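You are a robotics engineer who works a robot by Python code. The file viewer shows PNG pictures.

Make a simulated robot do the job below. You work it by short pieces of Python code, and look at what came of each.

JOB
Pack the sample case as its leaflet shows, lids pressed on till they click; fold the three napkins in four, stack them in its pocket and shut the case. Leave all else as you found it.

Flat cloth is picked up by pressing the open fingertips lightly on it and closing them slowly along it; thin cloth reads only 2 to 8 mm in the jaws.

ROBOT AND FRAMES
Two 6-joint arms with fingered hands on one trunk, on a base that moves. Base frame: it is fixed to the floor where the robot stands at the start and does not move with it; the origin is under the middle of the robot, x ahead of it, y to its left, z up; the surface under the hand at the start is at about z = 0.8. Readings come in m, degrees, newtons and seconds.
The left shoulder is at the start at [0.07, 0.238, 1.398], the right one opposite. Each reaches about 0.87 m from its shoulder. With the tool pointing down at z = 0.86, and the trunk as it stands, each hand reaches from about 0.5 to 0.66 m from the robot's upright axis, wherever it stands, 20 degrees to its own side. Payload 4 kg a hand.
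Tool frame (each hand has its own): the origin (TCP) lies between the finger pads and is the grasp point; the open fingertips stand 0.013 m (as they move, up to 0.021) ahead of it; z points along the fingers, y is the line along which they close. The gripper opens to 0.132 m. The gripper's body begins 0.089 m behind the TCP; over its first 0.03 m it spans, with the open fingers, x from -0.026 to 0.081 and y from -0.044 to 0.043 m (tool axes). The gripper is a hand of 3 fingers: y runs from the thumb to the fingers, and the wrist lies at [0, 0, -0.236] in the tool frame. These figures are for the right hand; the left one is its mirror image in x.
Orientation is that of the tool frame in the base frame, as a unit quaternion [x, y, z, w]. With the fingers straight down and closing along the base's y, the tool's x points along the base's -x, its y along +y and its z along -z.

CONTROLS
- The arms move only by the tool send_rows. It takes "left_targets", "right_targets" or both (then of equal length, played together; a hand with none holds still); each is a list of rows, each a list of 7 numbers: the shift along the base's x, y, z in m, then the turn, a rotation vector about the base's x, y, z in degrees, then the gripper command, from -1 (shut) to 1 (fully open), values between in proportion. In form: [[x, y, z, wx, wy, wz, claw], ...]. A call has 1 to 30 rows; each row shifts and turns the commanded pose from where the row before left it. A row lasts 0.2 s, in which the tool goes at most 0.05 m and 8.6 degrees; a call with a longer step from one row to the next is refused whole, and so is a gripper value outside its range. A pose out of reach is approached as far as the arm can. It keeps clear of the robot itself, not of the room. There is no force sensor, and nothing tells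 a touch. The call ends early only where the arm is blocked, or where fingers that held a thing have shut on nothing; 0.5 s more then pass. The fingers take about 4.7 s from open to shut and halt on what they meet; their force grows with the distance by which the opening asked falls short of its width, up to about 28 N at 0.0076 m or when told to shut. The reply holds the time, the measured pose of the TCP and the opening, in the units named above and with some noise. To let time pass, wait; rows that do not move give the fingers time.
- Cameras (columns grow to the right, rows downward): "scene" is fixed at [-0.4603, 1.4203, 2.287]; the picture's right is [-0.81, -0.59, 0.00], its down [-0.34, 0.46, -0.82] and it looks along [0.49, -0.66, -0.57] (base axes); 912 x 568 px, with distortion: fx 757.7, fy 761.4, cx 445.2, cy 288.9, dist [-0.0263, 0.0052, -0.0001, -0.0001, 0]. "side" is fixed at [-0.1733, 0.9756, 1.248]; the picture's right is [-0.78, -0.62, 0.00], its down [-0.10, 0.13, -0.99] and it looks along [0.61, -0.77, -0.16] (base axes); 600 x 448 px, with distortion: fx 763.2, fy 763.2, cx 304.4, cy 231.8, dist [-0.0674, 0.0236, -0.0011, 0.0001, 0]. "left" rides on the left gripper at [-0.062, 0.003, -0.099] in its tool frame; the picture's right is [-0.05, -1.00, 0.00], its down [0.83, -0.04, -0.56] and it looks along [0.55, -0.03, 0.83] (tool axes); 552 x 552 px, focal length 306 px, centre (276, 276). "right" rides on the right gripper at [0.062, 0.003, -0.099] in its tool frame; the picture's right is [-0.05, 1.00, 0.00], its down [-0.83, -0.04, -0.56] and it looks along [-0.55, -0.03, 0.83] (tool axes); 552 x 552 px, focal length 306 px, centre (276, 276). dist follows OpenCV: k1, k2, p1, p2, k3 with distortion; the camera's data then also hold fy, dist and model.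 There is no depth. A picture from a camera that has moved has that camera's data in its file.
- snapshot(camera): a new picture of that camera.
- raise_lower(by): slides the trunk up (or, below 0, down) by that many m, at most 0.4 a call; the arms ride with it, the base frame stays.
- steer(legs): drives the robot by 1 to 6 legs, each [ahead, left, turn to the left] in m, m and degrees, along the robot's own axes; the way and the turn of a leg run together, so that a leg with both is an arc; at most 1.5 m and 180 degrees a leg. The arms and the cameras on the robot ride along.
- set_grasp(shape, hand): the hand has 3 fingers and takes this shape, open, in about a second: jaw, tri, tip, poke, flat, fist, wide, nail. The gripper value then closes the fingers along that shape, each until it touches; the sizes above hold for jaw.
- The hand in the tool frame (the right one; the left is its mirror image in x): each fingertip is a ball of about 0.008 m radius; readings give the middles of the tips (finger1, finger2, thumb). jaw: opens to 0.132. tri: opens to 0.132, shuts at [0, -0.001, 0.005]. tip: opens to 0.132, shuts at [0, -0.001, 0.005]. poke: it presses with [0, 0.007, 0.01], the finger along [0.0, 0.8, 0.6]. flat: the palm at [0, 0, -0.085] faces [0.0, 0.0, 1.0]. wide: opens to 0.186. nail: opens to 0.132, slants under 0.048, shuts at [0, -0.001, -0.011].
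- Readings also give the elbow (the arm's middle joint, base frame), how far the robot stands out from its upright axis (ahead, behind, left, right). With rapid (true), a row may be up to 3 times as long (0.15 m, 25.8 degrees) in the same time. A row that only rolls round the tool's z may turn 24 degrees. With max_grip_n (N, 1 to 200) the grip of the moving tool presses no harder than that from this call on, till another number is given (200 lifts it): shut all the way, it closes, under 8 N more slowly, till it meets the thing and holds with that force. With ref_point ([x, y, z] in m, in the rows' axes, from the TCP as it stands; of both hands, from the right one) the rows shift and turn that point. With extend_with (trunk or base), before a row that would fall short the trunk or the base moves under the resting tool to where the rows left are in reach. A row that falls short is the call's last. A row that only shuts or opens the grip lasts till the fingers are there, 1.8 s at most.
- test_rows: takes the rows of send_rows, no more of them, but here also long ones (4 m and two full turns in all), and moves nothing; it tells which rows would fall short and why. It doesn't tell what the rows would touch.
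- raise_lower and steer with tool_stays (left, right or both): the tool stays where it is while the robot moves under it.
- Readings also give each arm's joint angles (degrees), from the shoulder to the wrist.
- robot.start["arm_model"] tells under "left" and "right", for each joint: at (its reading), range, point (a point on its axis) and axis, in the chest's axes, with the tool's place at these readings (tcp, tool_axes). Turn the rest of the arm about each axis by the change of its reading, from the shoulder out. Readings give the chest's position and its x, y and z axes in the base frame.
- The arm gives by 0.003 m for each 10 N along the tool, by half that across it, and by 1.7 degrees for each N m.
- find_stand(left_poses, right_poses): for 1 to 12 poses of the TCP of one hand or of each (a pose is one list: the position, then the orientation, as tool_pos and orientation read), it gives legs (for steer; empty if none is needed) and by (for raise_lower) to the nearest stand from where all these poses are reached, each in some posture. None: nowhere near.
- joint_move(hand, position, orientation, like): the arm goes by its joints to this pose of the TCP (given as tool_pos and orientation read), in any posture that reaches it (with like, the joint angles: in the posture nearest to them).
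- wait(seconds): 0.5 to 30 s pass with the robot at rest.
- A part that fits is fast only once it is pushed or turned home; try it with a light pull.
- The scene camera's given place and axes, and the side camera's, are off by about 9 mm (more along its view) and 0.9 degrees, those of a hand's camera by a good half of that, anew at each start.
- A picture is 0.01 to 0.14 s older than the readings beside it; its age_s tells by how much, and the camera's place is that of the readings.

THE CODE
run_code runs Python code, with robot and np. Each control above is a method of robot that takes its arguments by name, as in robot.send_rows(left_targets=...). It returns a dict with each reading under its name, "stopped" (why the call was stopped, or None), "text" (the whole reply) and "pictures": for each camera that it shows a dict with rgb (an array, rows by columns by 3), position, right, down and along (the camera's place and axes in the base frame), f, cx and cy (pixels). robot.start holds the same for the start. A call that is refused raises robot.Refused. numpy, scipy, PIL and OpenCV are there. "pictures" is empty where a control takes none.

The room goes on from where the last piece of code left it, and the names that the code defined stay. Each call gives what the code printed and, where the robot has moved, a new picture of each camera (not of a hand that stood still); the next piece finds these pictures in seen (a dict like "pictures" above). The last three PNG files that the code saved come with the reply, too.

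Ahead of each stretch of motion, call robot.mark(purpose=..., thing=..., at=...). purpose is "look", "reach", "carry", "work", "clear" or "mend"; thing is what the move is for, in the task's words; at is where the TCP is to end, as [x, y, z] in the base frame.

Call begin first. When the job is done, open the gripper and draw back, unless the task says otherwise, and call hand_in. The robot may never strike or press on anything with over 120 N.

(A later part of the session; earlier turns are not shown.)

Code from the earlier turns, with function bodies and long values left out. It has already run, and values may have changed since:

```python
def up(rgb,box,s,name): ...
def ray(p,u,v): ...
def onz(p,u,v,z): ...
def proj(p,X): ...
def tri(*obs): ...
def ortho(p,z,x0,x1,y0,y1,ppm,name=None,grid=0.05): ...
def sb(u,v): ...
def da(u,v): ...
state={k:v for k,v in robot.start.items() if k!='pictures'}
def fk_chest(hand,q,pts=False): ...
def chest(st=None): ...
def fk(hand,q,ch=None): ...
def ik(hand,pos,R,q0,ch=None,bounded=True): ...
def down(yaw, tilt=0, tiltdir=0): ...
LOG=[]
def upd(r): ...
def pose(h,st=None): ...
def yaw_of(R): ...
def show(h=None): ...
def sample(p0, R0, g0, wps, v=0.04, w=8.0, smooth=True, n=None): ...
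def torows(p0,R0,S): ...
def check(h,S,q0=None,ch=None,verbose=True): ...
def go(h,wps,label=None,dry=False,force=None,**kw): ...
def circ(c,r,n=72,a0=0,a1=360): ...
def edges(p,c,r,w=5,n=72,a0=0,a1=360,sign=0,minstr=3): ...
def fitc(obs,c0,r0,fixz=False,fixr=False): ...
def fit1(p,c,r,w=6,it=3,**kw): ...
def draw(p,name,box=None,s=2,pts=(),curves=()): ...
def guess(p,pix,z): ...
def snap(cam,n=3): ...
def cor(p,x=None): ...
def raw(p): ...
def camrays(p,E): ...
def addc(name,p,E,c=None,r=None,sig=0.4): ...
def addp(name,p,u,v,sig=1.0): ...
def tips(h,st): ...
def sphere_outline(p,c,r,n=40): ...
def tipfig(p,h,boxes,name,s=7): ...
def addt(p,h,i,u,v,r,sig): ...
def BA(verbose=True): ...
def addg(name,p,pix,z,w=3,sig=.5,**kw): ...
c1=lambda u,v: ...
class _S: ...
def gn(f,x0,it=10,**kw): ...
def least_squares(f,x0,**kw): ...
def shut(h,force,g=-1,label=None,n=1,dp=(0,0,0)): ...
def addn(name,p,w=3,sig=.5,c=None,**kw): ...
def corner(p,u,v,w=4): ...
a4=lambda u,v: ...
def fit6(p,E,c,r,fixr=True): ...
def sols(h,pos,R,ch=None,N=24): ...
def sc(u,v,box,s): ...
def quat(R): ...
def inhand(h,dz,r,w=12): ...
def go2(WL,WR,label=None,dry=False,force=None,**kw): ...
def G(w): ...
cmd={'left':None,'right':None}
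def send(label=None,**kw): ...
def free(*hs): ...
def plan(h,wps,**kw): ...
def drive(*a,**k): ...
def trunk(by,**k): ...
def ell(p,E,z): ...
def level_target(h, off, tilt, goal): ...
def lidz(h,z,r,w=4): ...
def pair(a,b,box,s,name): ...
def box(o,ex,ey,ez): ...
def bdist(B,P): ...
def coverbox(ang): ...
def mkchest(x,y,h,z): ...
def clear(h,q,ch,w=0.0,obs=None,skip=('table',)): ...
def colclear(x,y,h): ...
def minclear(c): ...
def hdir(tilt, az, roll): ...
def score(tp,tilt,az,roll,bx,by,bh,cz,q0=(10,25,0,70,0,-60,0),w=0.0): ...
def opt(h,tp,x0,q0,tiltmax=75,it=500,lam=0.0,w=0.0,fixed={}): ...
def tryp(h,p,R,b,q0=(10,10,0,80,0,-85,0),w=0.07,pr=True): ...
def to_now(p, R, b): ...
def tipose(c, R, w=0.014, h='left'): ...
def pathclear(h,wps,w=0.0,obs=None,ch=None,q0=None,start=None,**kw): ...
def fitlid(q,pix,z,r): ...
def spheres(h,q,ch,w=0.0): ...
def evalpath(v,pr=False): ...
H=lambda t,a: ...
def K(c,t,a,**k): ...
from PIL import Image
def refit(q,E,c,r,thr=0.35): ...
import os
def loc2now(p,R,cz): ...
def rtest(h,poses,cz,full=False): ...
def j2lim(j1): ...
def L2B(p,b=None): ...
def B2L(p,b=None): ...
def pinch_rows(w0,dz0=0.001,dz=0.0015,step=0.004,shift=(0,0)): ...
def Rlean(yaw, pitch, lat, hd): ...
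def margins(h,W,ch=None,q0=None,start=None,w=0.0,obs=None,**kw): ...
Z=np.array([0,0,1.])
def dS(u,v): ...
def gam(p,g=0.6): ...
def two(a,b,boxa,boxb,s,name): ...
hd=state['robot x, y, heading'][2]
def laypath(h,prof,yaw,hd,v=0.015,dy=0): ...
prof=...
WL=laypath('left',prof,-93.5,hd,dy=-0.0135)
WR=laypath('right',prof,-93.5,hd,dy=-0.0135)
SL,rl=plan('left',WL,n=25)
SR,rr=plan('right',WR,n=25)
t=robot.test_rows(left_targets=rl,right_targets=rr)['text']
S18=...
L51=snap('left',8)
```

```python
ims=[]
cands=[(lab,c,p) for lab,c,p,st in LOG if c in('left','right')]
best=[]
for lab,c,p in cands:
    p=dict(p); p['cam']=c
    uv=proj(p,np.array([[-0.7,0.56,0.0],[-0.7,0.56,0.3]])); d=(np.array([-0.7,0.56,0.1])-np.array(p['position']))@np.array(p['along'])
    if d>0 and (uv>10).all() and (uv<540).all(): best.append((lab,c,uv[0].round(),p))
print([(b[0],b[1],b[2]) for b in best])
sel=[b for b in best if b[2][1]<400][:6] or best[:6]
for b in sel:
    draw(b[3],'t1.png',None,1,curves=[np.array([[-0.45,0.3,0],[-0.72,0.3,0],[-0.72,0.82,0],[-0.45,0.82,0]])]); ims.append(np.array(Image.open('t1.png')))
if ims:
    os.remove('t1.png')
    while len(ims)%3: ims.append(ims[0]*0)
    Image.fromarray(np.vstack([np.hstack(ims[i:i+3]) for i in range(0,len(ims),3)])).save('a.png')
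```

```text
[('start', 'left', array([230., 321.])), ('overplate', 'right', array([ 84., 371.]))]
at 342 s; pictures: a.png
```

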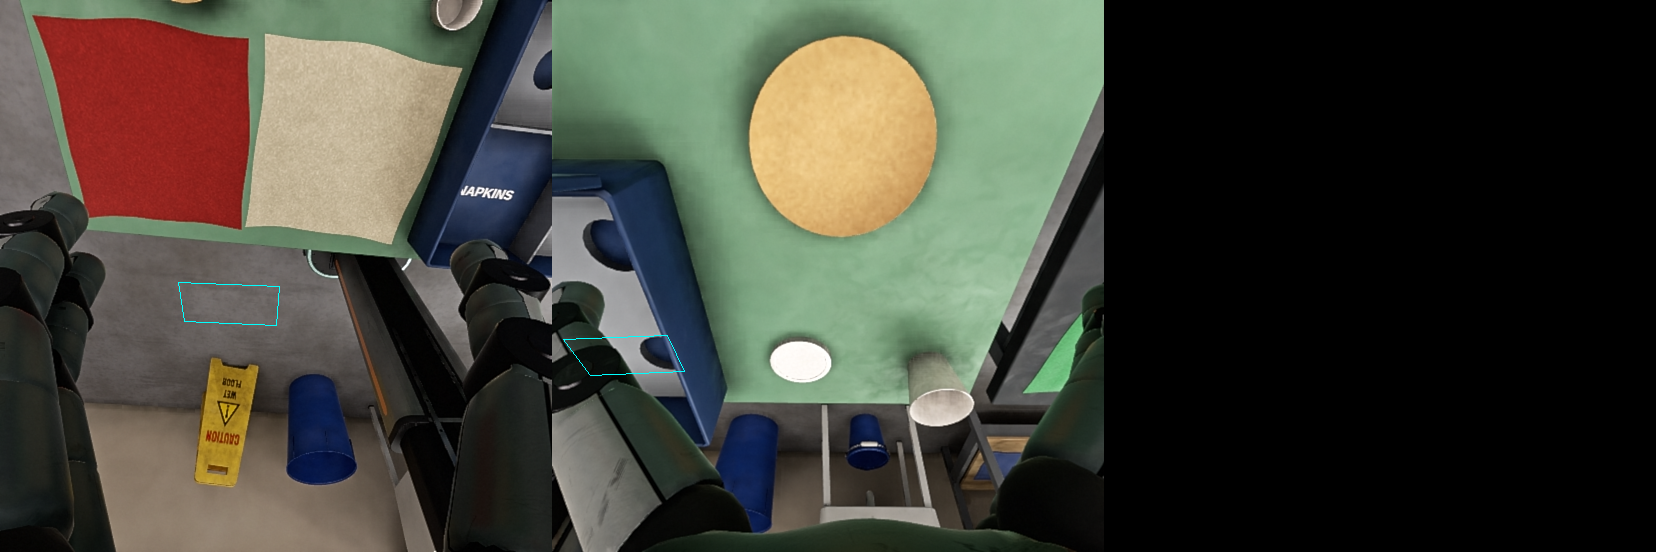

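```python
robot.mark(purpose='mend',thing='red napkin (comb the layers over the table edge)',at=[0.08,0.644,0.84])
pl=cmd['left'][0]; pr=cmd['right'][0]
WL=[dict(p=pl+[0,0,0.016],R=Rlean(-93.5,-2,-11,hd),v=0.008)]; WR=[dict(p=pr+[0,0,0.016],R=Rlean(-93.5,-2,11,hd),v=0.008)]
margins('left',WL); margins('right',WR)
go2(WL,WR,'red up')
r=upd(robot.steer(legs=[[-0.185,0,0]])); free(); show()
```

```text
left n 3 err 0.00 j2 margin min 1.3 at 2 j4 min 42 j6 -70.0 j7 3.0 3.0 {}
right n 3 err 0.00 j2 margin min 1.1 at 2 j4 min 43 j6 -70.0 j7 3.0 3.0 {}
left [0.2674 0.6325 0.841 ] yaw -93.5 z [-0.042 -0.19  -0.981] open 0.0 q [22.3, -9.8, 0.0, 47.2, 2.2, -70.7, 3.0]
right [0.2543 0.434  0.842 ] yaw -93.6 z [-0.013  0.192 -0.981] open 0.0 q [21.2, -9.6, 0.0, 49.1, 2.3, -71.2, 3.2]
t 343.6 base [-0.2332, 0.5633, -3.4] chest [-0.2303, 0.5627, 1.4904] stopped None
  off [-0.0011 -0.0002  0.001 ] [-0.0006 -0.0006  0.002 ]
left [0.0758 0.6453 0.8414] yaw -93.2 z [-0.042 -0.19  -0.981] open 0.0 q [22.5, -9.7, 0.0, 46.8, 2.3, -70.7, 3.0]
right [0.0637 0.4467 0.8423] yaw -93.3 z [-0.018  0.193 -0.981] open 0.0 q [21.5, -9.5, 0.0, 48.6, 2.4, -71.2, 3.3]
t 345.8 base [-0.4233, 0.5735, -2.9] chest [-0.4222, 0.5734, 1.4905] stopped None
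at 346 s; pictures: scene, right, left, side
```

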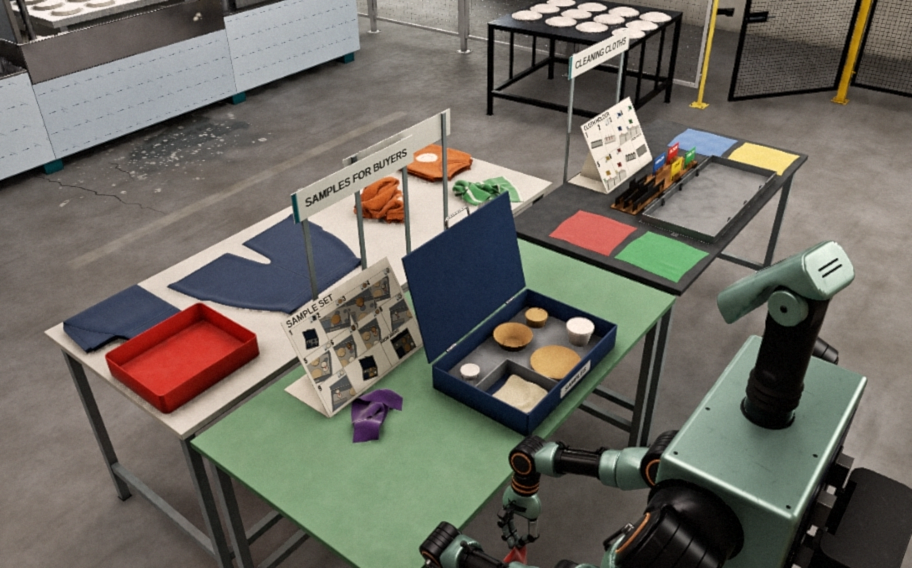

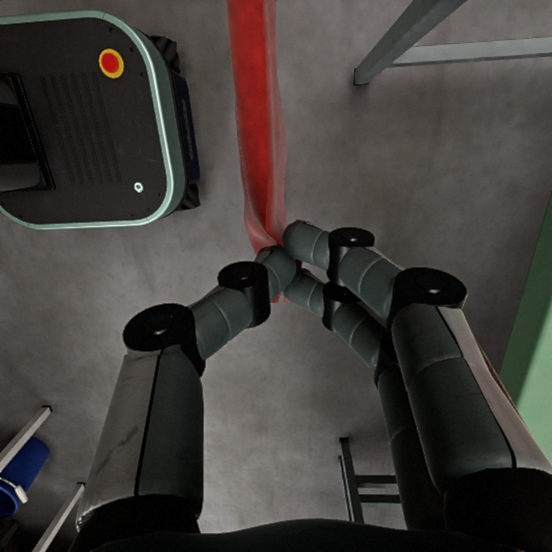

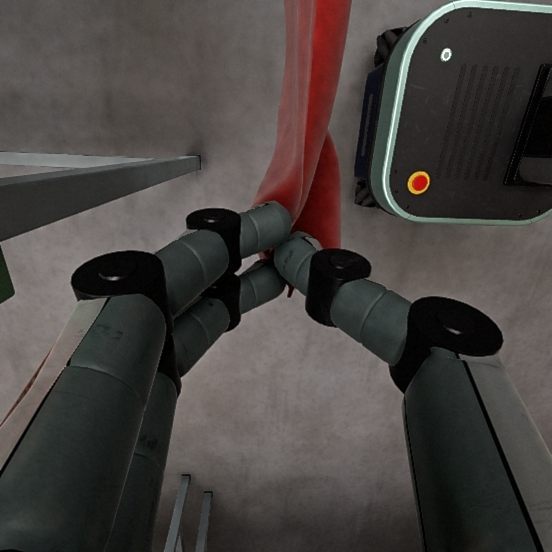

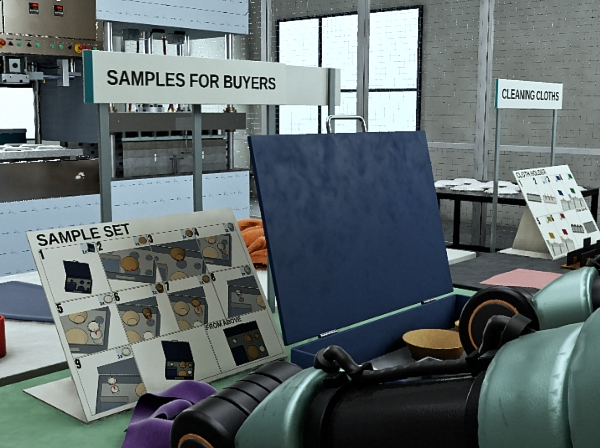

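```python
robot.mark(purpose='work',thing='red napkin (first fold, lay down)',at=[0.378,0.43,0.84])
r=upd(robot.steer(legs=[[0.07,-0.20,0],[0.245,0,0]])); free(); show()
L52=snap('left',6); R43=snap('right',6); S19=snap('scene',5)
two(gam(L52),gam(R43),(100,0,552,340),(0,0,452,340),2,'a.png')
```

```text
left [0.3736 0.4199 0.8402] yaw -93.3 z [-0.047 -0.19  -0.981] open 0.0 q [22.4, -9.8, 0.0, 47.1, 2.3, -70.8, 3.1]
right [0.3614 0.2216 0.841 ] yaw -93.5 z [-0.021  0.194 -0.981] open 0.0 q [21.4, -9.6, 0.0, 48.7, 2.4, -71.3, 3.3]
t 349.7 base [-0.1292, 0.3494, -3.1] chest [-0.1225, 0.3488, 1.4904] stopped None
at 352 s; pictures: scene, right, left, side, a.png
```

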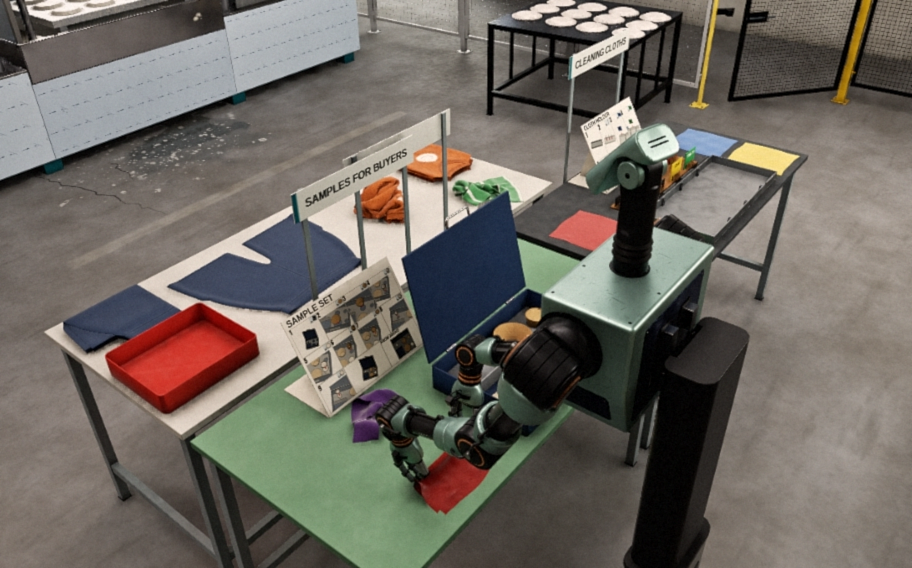

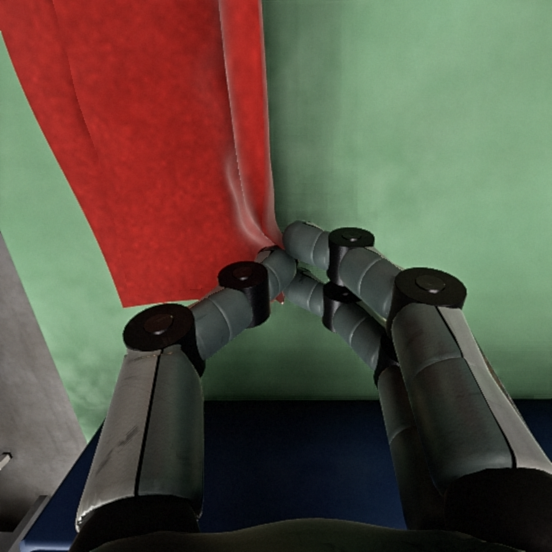

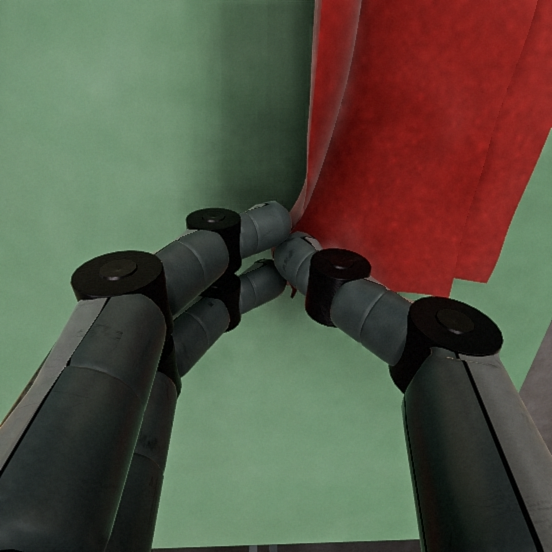

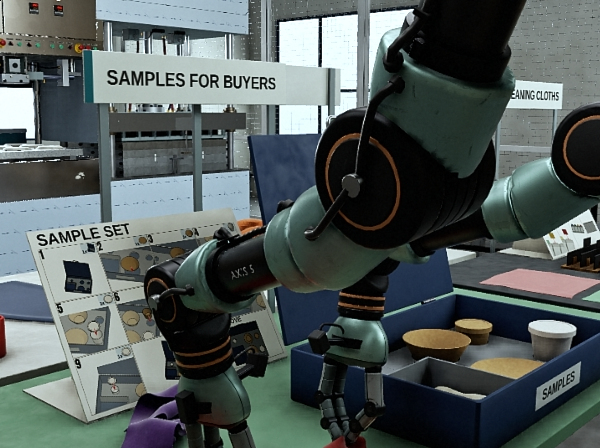

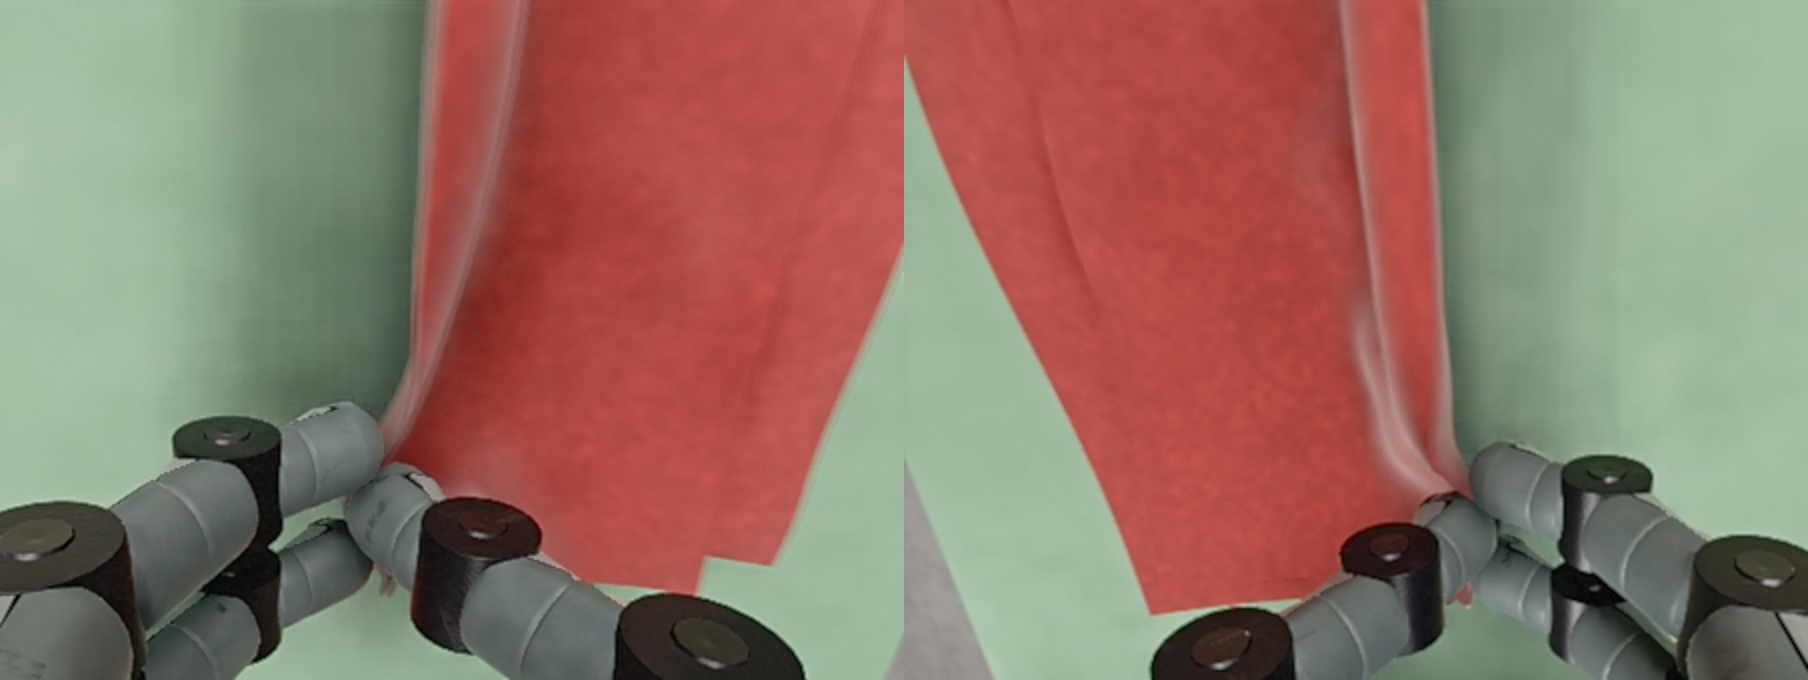

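```python
hd=state['robot x, y, heading'][2]; f=np.array([np.cos(np.radians(hd)),np.sin(np.radians(hd)),0]); l=np.array([-f[1],f[0],0])
pl=pose('left')[0]; pr=pose('right')[0]; pl[2]=0.823; pr[2]=0.823
WL=[dict(p=pl+0.016*f,R=Rlean(-93.5,-2,-9,hd),v=0.007),dict(p=pl+0.038*f+0.001*Z,R=Rlean(-93.5,3,-9,hd),g=G(0.034),n=7),dict(p=pl+0.045*f+0.03*Z+0.008*l,R=Rlean(-93.5,3,-9,hd),v=0.012),dict(p=L2B((0.36,0.26,0.935)),R=down(-93))]
WR=[dict(p=pr+0.016*f,R=Rlean(-93.5,-2,9,hd),v=0.007),dict(p=pr+0.038*f+0.001*Z,R=Rlean(-93.5,3,9,hd),g=G(0.034),n=7),dict(p=pr+0.045*f+0.03*Z-0.008*l,R=Rlean(-93.5,3,9,hd),v=0.012),dict(p=L2B((0.47,-0.15,0.925)),R=Rlean(-55,0,9,hd),v=0.03),dict(p=L2B((0.42,-0.20,0.935)),R=down(-28),g=G(0.05))]
margins('left',WL,w=0.04); margins('right',WR,w=0.04);
n=len(plan('right',WR)[0])
WL[-1]['n']=8
SL,rl=plan('left',WL,n=n); SR,rr=plan('right',WR,n=n)
t=robot.test_rows(left_targets=rl,right_targets=rr)['text']; print(t[:200])
if t.startswith('every'):
    robot.mark(purpose='clear',thing='red napkin',at=[float(x) for x in WR[-1]['p']])
    send('release red',left_targets=rl,right_targets=rr); show()
    S20=snap('scene',6); R44=snap('right',4)
    ortho(cor(S20),0.806,0.18,0.5,0.12,0.52,2000,'a.png');
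```

```text
left n 21 err 0.00 j2 margin min 1.2 at 14 j4 min 26 j6 -95.0 j7 -0.0 4.0 {}
right n 23 err 0.00 j2 margin min 1.1 at 15 j4 min 28 j6 -95.0 j7 -66.0 5.0 {'case': (0.032, 40, 20)}
every row is in reach
left fingertips at the last pose, as now bent (base frame): [[0.246, 0.577, 0.929], [0.247, 0.601, 0.93], [0.235, 0.59, 0.931]]
right fingertips at the last pose, as now bent (ba
left [0.2422 0.5893 0.9355] yaw -93.0 z [ 0.007 -0.002 -1.   ] open 0.0343 q [-11.3, 4.9, 0.0, 106.9, 4.9, -95.1, 1.5]
right [0.2777 0.1272 0.9359] yaw -28.1 z [ 0.002 -0.    -1.   ] open 0.049 q [-0.2, -6.8, 0.0, 95.8, -6.8, -95.3, -65.7]
t 359.4 base [-0.1293, 0.3495, -3.1] chest [-0.1263, 0.3495, 1.4904] stopped None
at 359 s; pictures: scene, right, left, side, a.png
```

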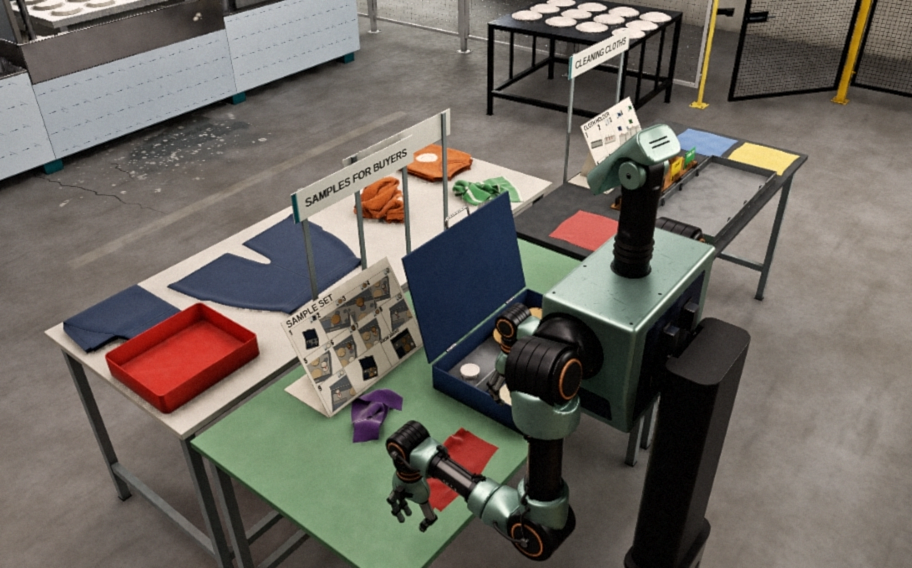

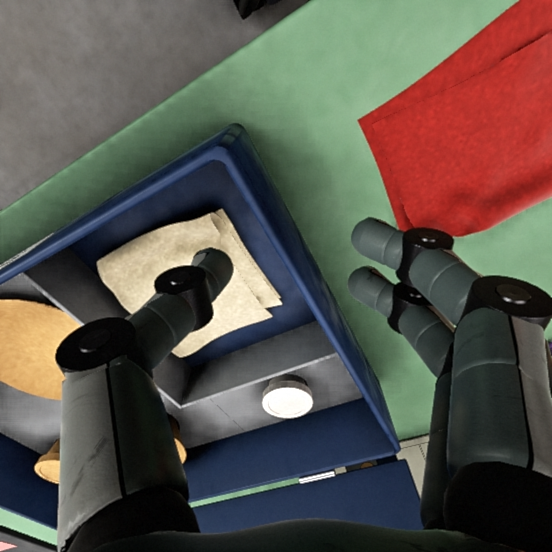

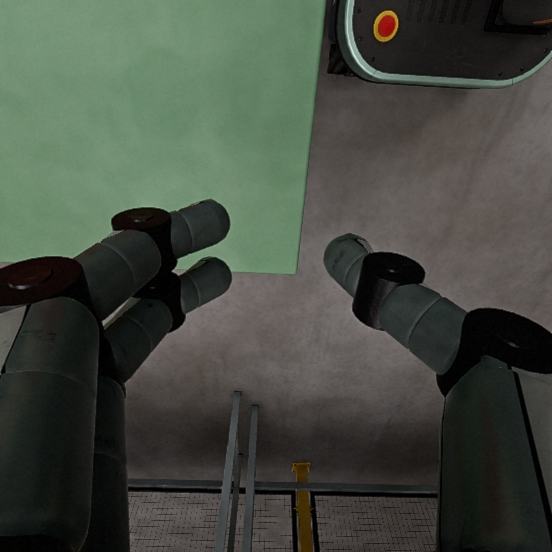

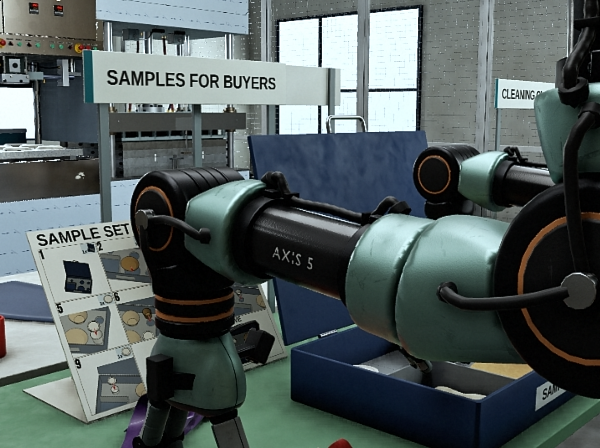

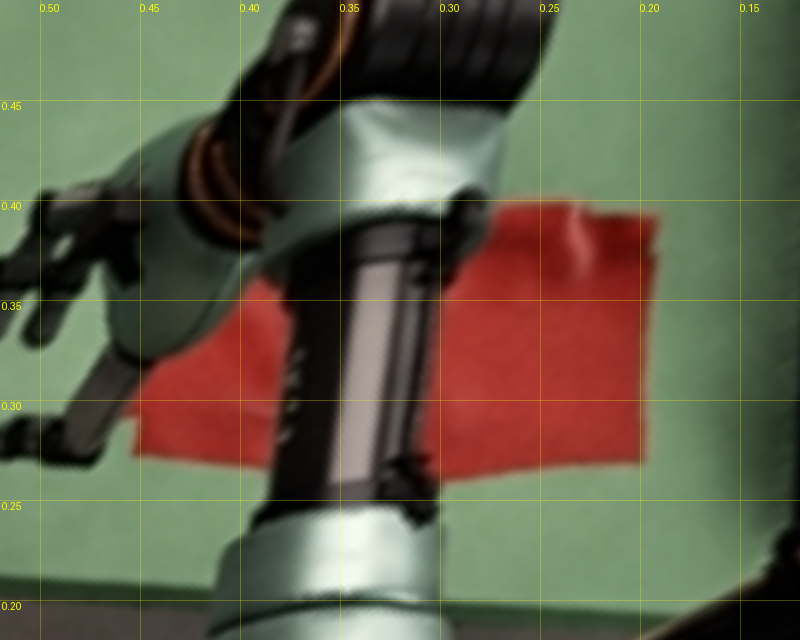

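```python
robot.mark(purpose='reach',thing='red napkin (second fold)',at=[0.335,0.325,0.935])
drive(-0.1293,0.3495,22.5)
S21=snap('scene',6); R45=snap('right',5)
ortho(gam(cor(S21)),0.806,0.2,0.5,0.12,0.52,2200,'a.png');ortho(gam(cor(R45)),0.805,0.2,0.5,0.12,0.52,2200,'b.png');
```

```text
left [0.1035 0.7249 0.9355] yaw -67.6 z [ 0.007  0.003 -1.   ] open 0.0343 q [-11.2, 4.9, 0.0, 106.9, 4.9, -95.1, 1.5]
right [0.3345 0.3232 0.9357] yaw -2.7 z [ 0.002 -0.    -1.   ] open 0.049 q [-0.2, -6.8, 0.0, 95.7, -6.8, -95.3, -65.6]
t 361.3 base [-0.1278, 0.3483, 22.5] chest [-0.1258, 0.3497, 1.4904] stopped None
at 361 s; pictures: scene, right, left, side, a.png, b.png
```

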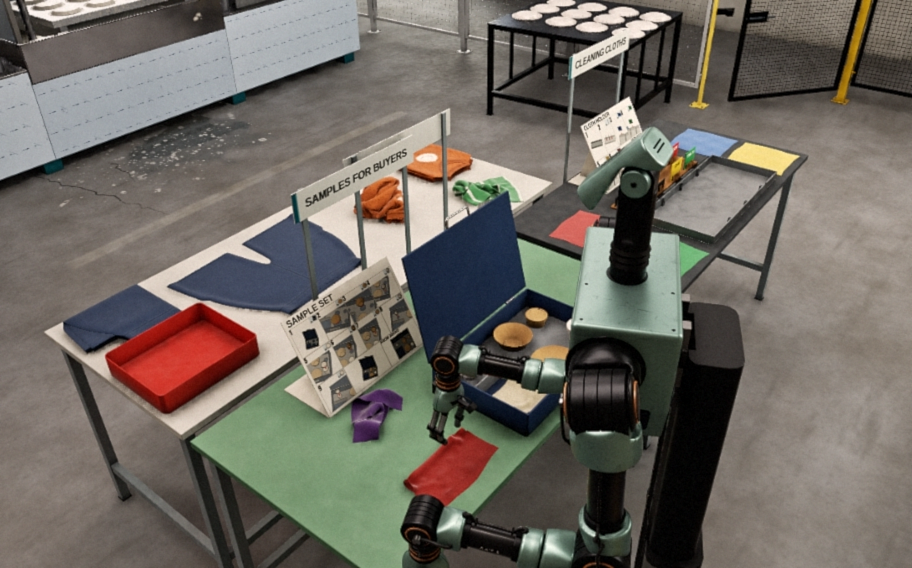

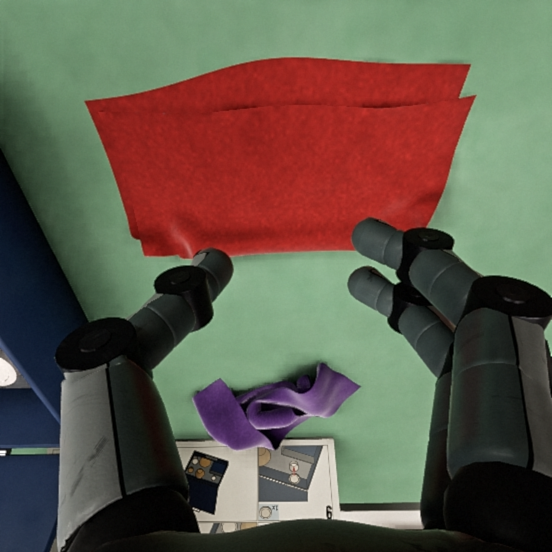

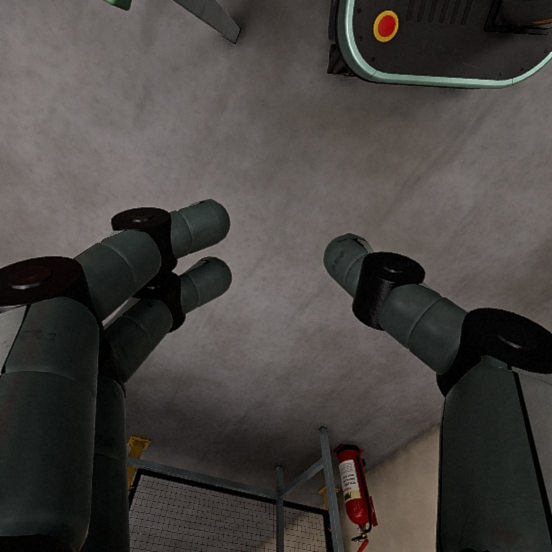

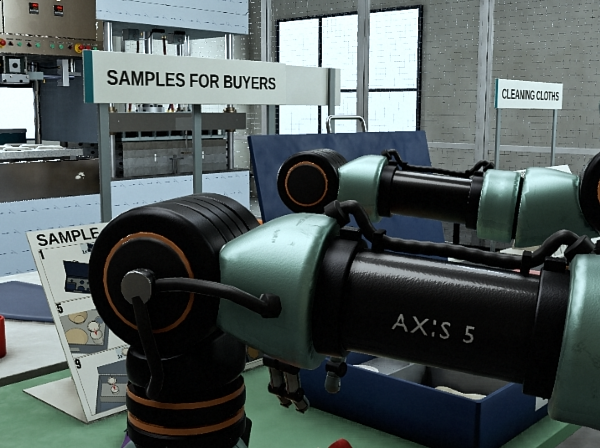

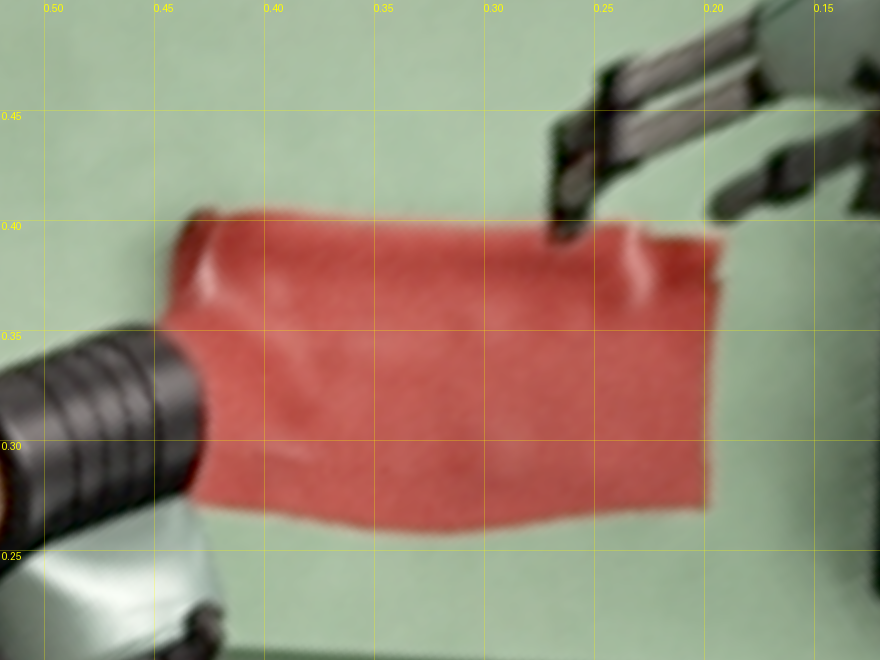

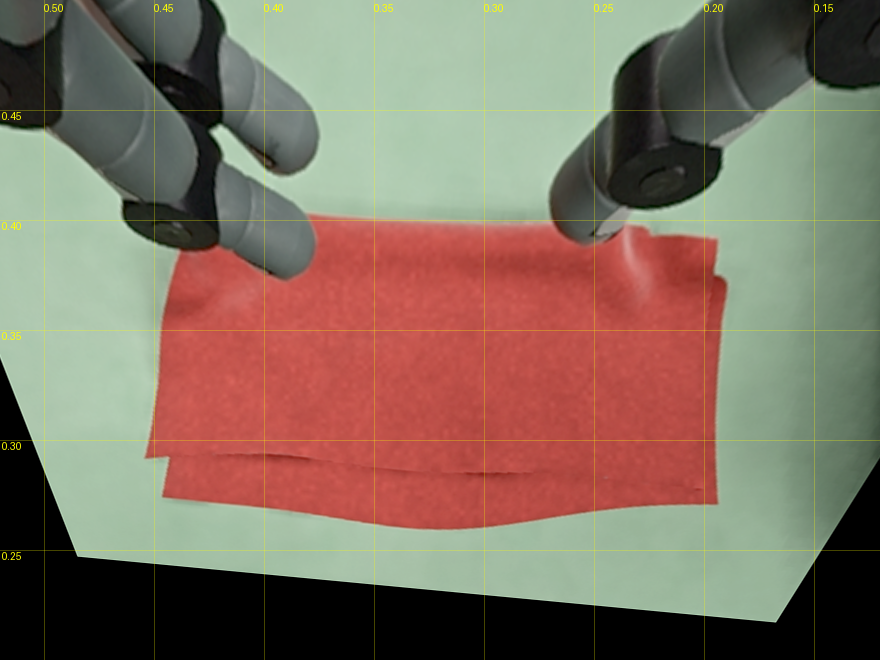

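```python
R2f=down(-2.3,1.5,87.7)
P2=np.array([0.337,0.322,0.8115])
W=[dict(p=P2+[0,0,0.03],R=R2f,g=G(0.046),v=0.03),dict(p=P2+[0,0,0.009],v=0.01),dict(p=P2,v=0.003)]
margins('right',W,w=0.046)
robot.mark(purpose='reach',thing='red napkin (second fold)',at=[float(x) for x in P2])
go('right',W,'press strip red')
print([np.round(t[2],4) for t in tips('right',state)])
robot.mark(purpose='work',thing='red napkin (second fold)',at=[0.337,0.322,0.815])
r=send('pinch strip red',right_targets=[[0,0,0,0,0,0,-1.0]]); show('right'); print(state['right_fingertips'])
R46=snap('right',5); draw(gam(R46),'a.png',(60,40,500,400),2.5)
```

```text
right n 10 err 0.00 j2 margin min 3.2 at 0 j4 min 67 j6 -93.0 j7 -65.0 -64.0 {}
right [0.3371 0.3221 0.8147] yaw -2.2 z [ 0.004  0.014 -1.   ] open 0.0473 q [4.6, -4.0, 0.0, 67.9, -3.5, -72.0, -64.1]
t 363.7 base [-0.1278, 0.3483, 22.4] chest [-0.1274, 0.3502, 1.4905] stopped None
  off [0.0001 0.0001 0.0032]
[np.float64(0.81), np.float64(0.8098), np.float64(0.8107)]
right [0.338  0.3221 0.8146] yaw -2.2 z [ 0.002  0.022 -1.   ] open 0.0 q [4.6, -3.7, 0.0, 68.0, -2.7, -71.9, -64.4]
t 366.5 base [-0.1278, 0.3483, 22.4] chest [-0.127, 0.3501, 1.4904] stopped None
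[[0.0115, 0.0036, 0.0048], [-0.012, 0.0023, 0.0052], [-0.0005, -0.0097, 0.0035]]
at 367 s; pictures: scene, right, side, a.png
```

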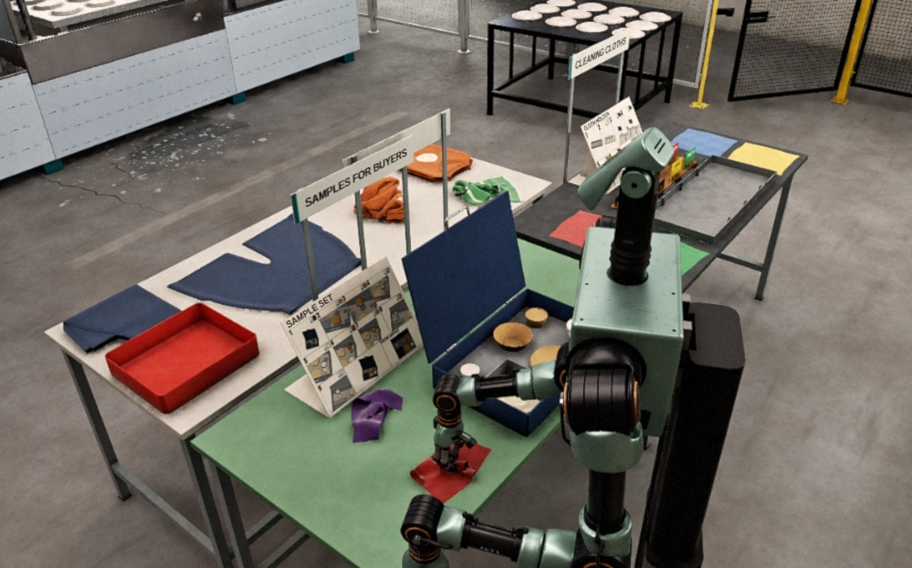

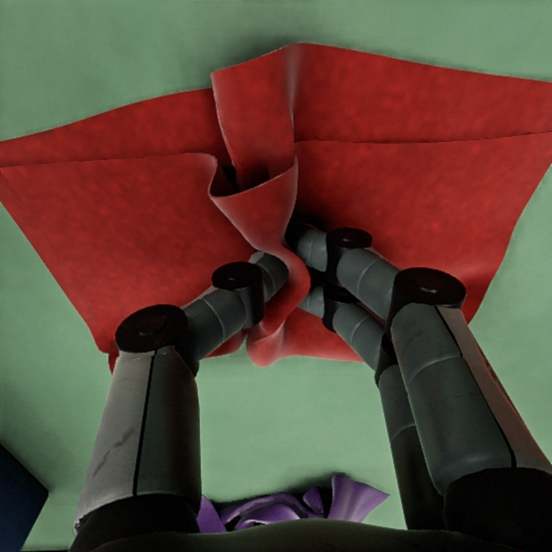

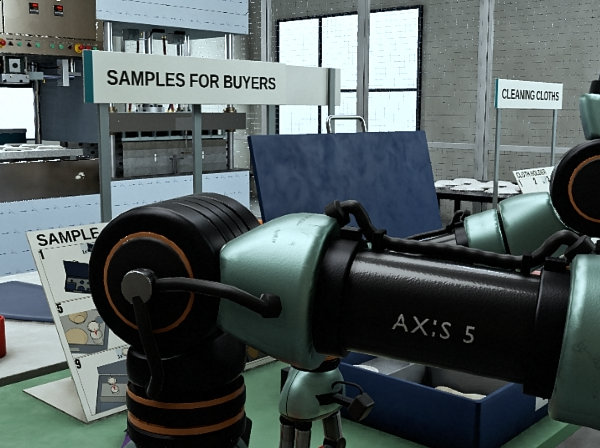

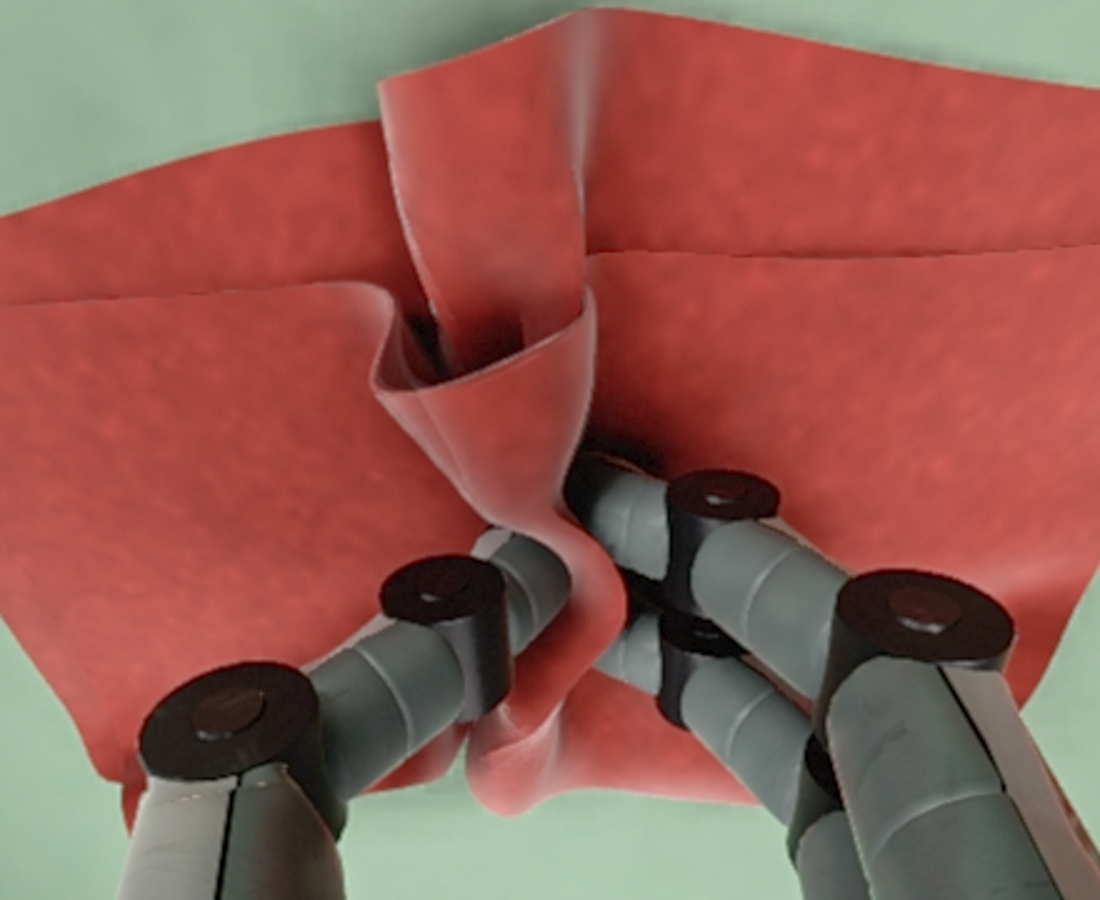

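```python
W=[dict(p=np.array([0.337,0.322,0.83]),v=0.008),dict(p=np.array([0.337,0.318,0.865]),v=0.015)]
go('right',W,'lift strip red a'); print(state['right_fingertips'])
R47=snap('right',5); draw(gam(R47),'a.png',(60,20,500,400),2.5)
```

```text
right [0.3365 0.3183 0.865 ] yaw -2.2 z [-0.002  0.024 -1.   ] open 0.0 q [0.9, -3.9, 0.0, 81.8, -2.6, -82.1, -65.1]
t 368.4 base [-0.1278, 0.3483, 22.4] chest [-0.1262, 0.3502, 1.4904] stopped None
  off [-0.0005  0.0003 -0.    ]
[[0.0115, 0.0036, 0.0048], [-0.012, 0.0023, 0.0052], [-0.0005, -0.0097, 0.0035]]
at 368 s; pictures: scene, right, side, a.png
```

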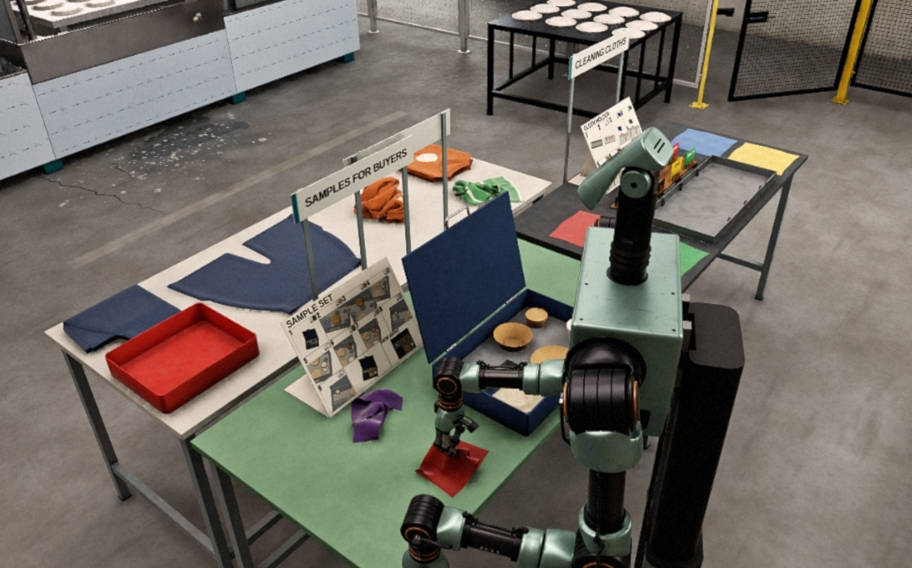

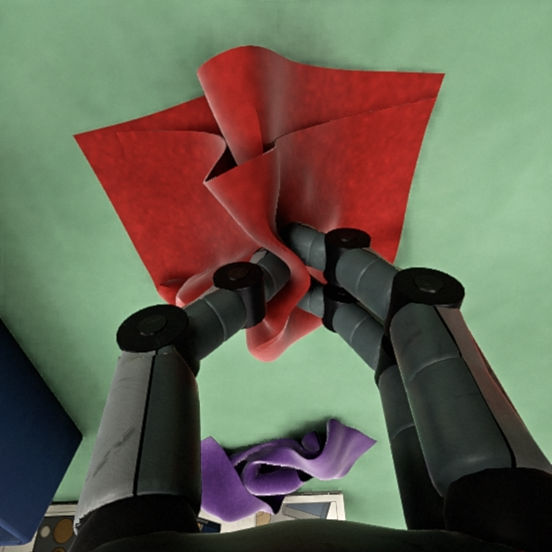

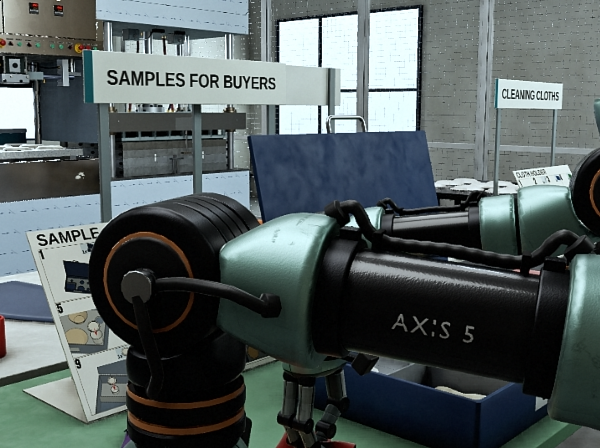

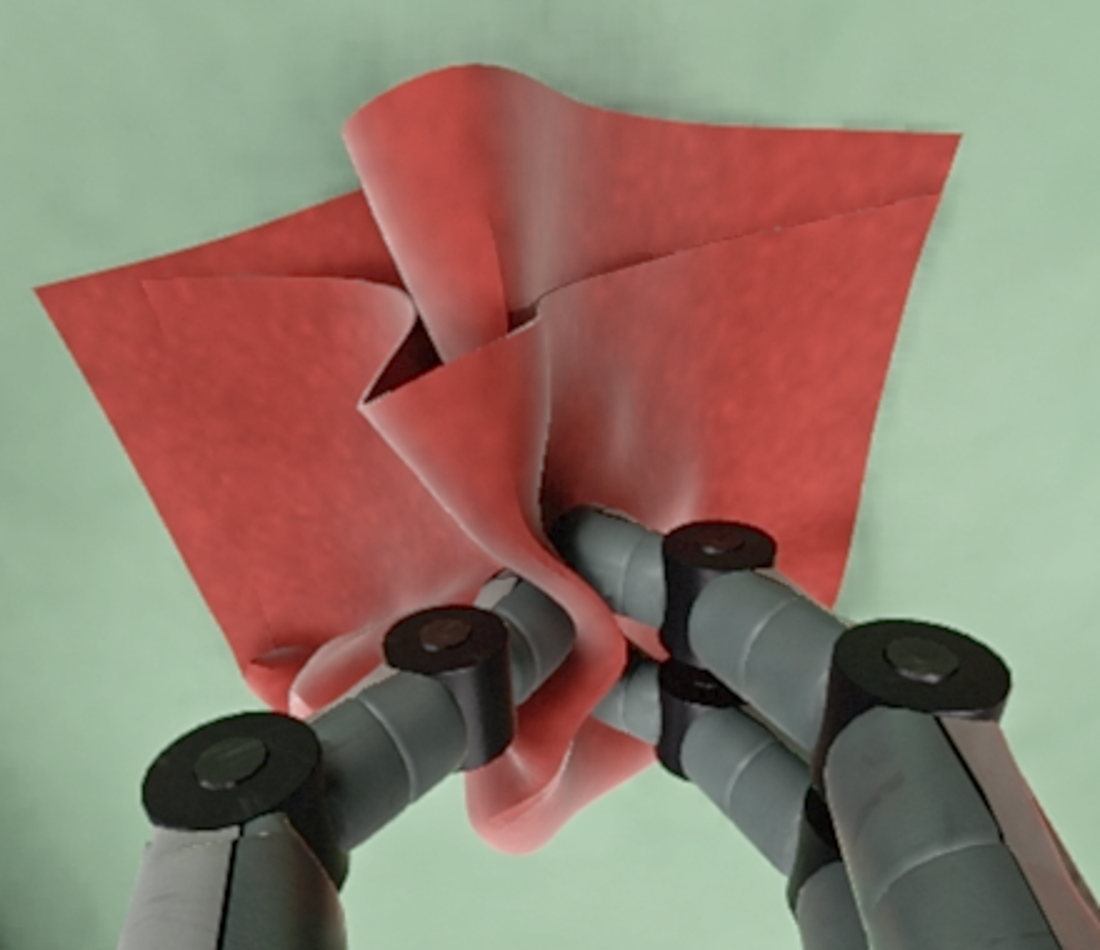

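```python
S22=snap('scene',10); draw(gam(S22,0.55),'a.png',(410,425,500,505),11)
q=cor(R47); 
for uv in [(197,72),(250,46),(205,181),(275,148)]:
    print(uv,[ (z,np.round((proj(cor(S22),onz(q,*uv,z))[0]-[410,425]+.5)*11)) for z in (0.815,0.83,0.845,0.86)])
```

```text
(197, 72) [(0.815, array([782., 464.])), (0.83, array([774., 426.])), (0.845, array([767., 388.])), (0.86, array([759., 349.]))]
(250, 46) [(0.815, array([751., 540.])), (0.83, array([746., 495.])), (0.845, array([741., 450.])), (0.86, array([737., 404.]))]
(205, 181) [(0.815, array([636., 364.])), (0.83, array([642., 336.])), (0.845, array([648., 307.])), (0.86, array([654., 278.]))]
(275, 148) [(0.815, array([591., 484.])), (0.83, array([602., 445.])), (0.845, array([612., 405.])), (0.86, array([622., 364.]))]
at 368 s; pictures: a.png
```

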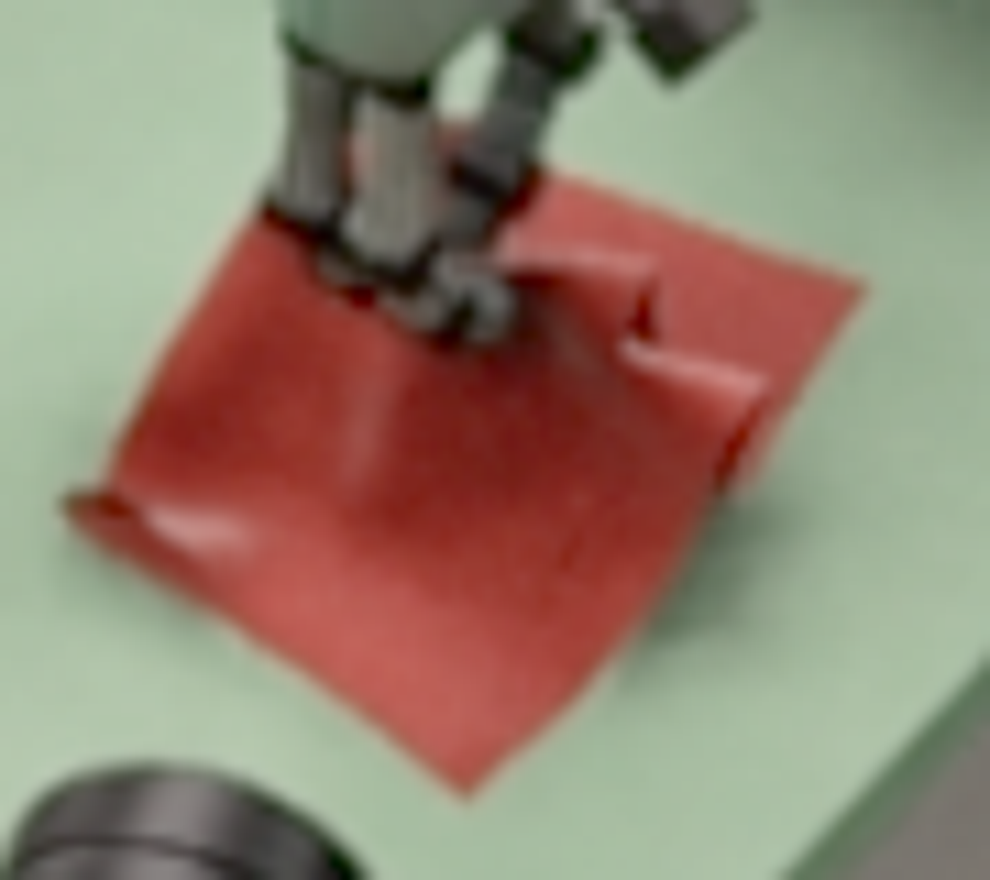

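```python
W=[dict(p=np.array([0.337,0.305,0.915]),v=0.02),dict(p=np.array([0.336,0.275,0.955]),R=down(-2.3,4,87),v=0.02)]
robot.mark(purpose='carry',thing='red napkin',at=[0.326,0.0,0.85])
go('right',W,'lift strip red b'); print(state['right_fingertips'])
R48=snap('right',5); S22=snap('scene',8); draw(gam(R48),'a.png',(110,20,450,400),2.5); draw(gam(S22,0.55),'b.png',(415,390,515,480),10)
```

```text
right [0.3352 0.2752 0.9554] yaw -2.3 z [ 0.003  0.072 -0.997] open 0.0 q [-4.4, 4.7, 0.0, 103.8, 8.5, -97.5, -63.7]
t 370.4 base [-0.1278, 0.3483, 22.4] chest [-0.1261, 0.3501, 1.4904] stopped None
  off [-0.0008  0.0002  0.0004]
[[0.0115, 0.0036, 0.0048], [-0.012, 0.0023, 0.0052], [-0.0005, -0.0097, 0.0035]]
at 371 s; pictures: scene, right, side, a.png, b.png
```

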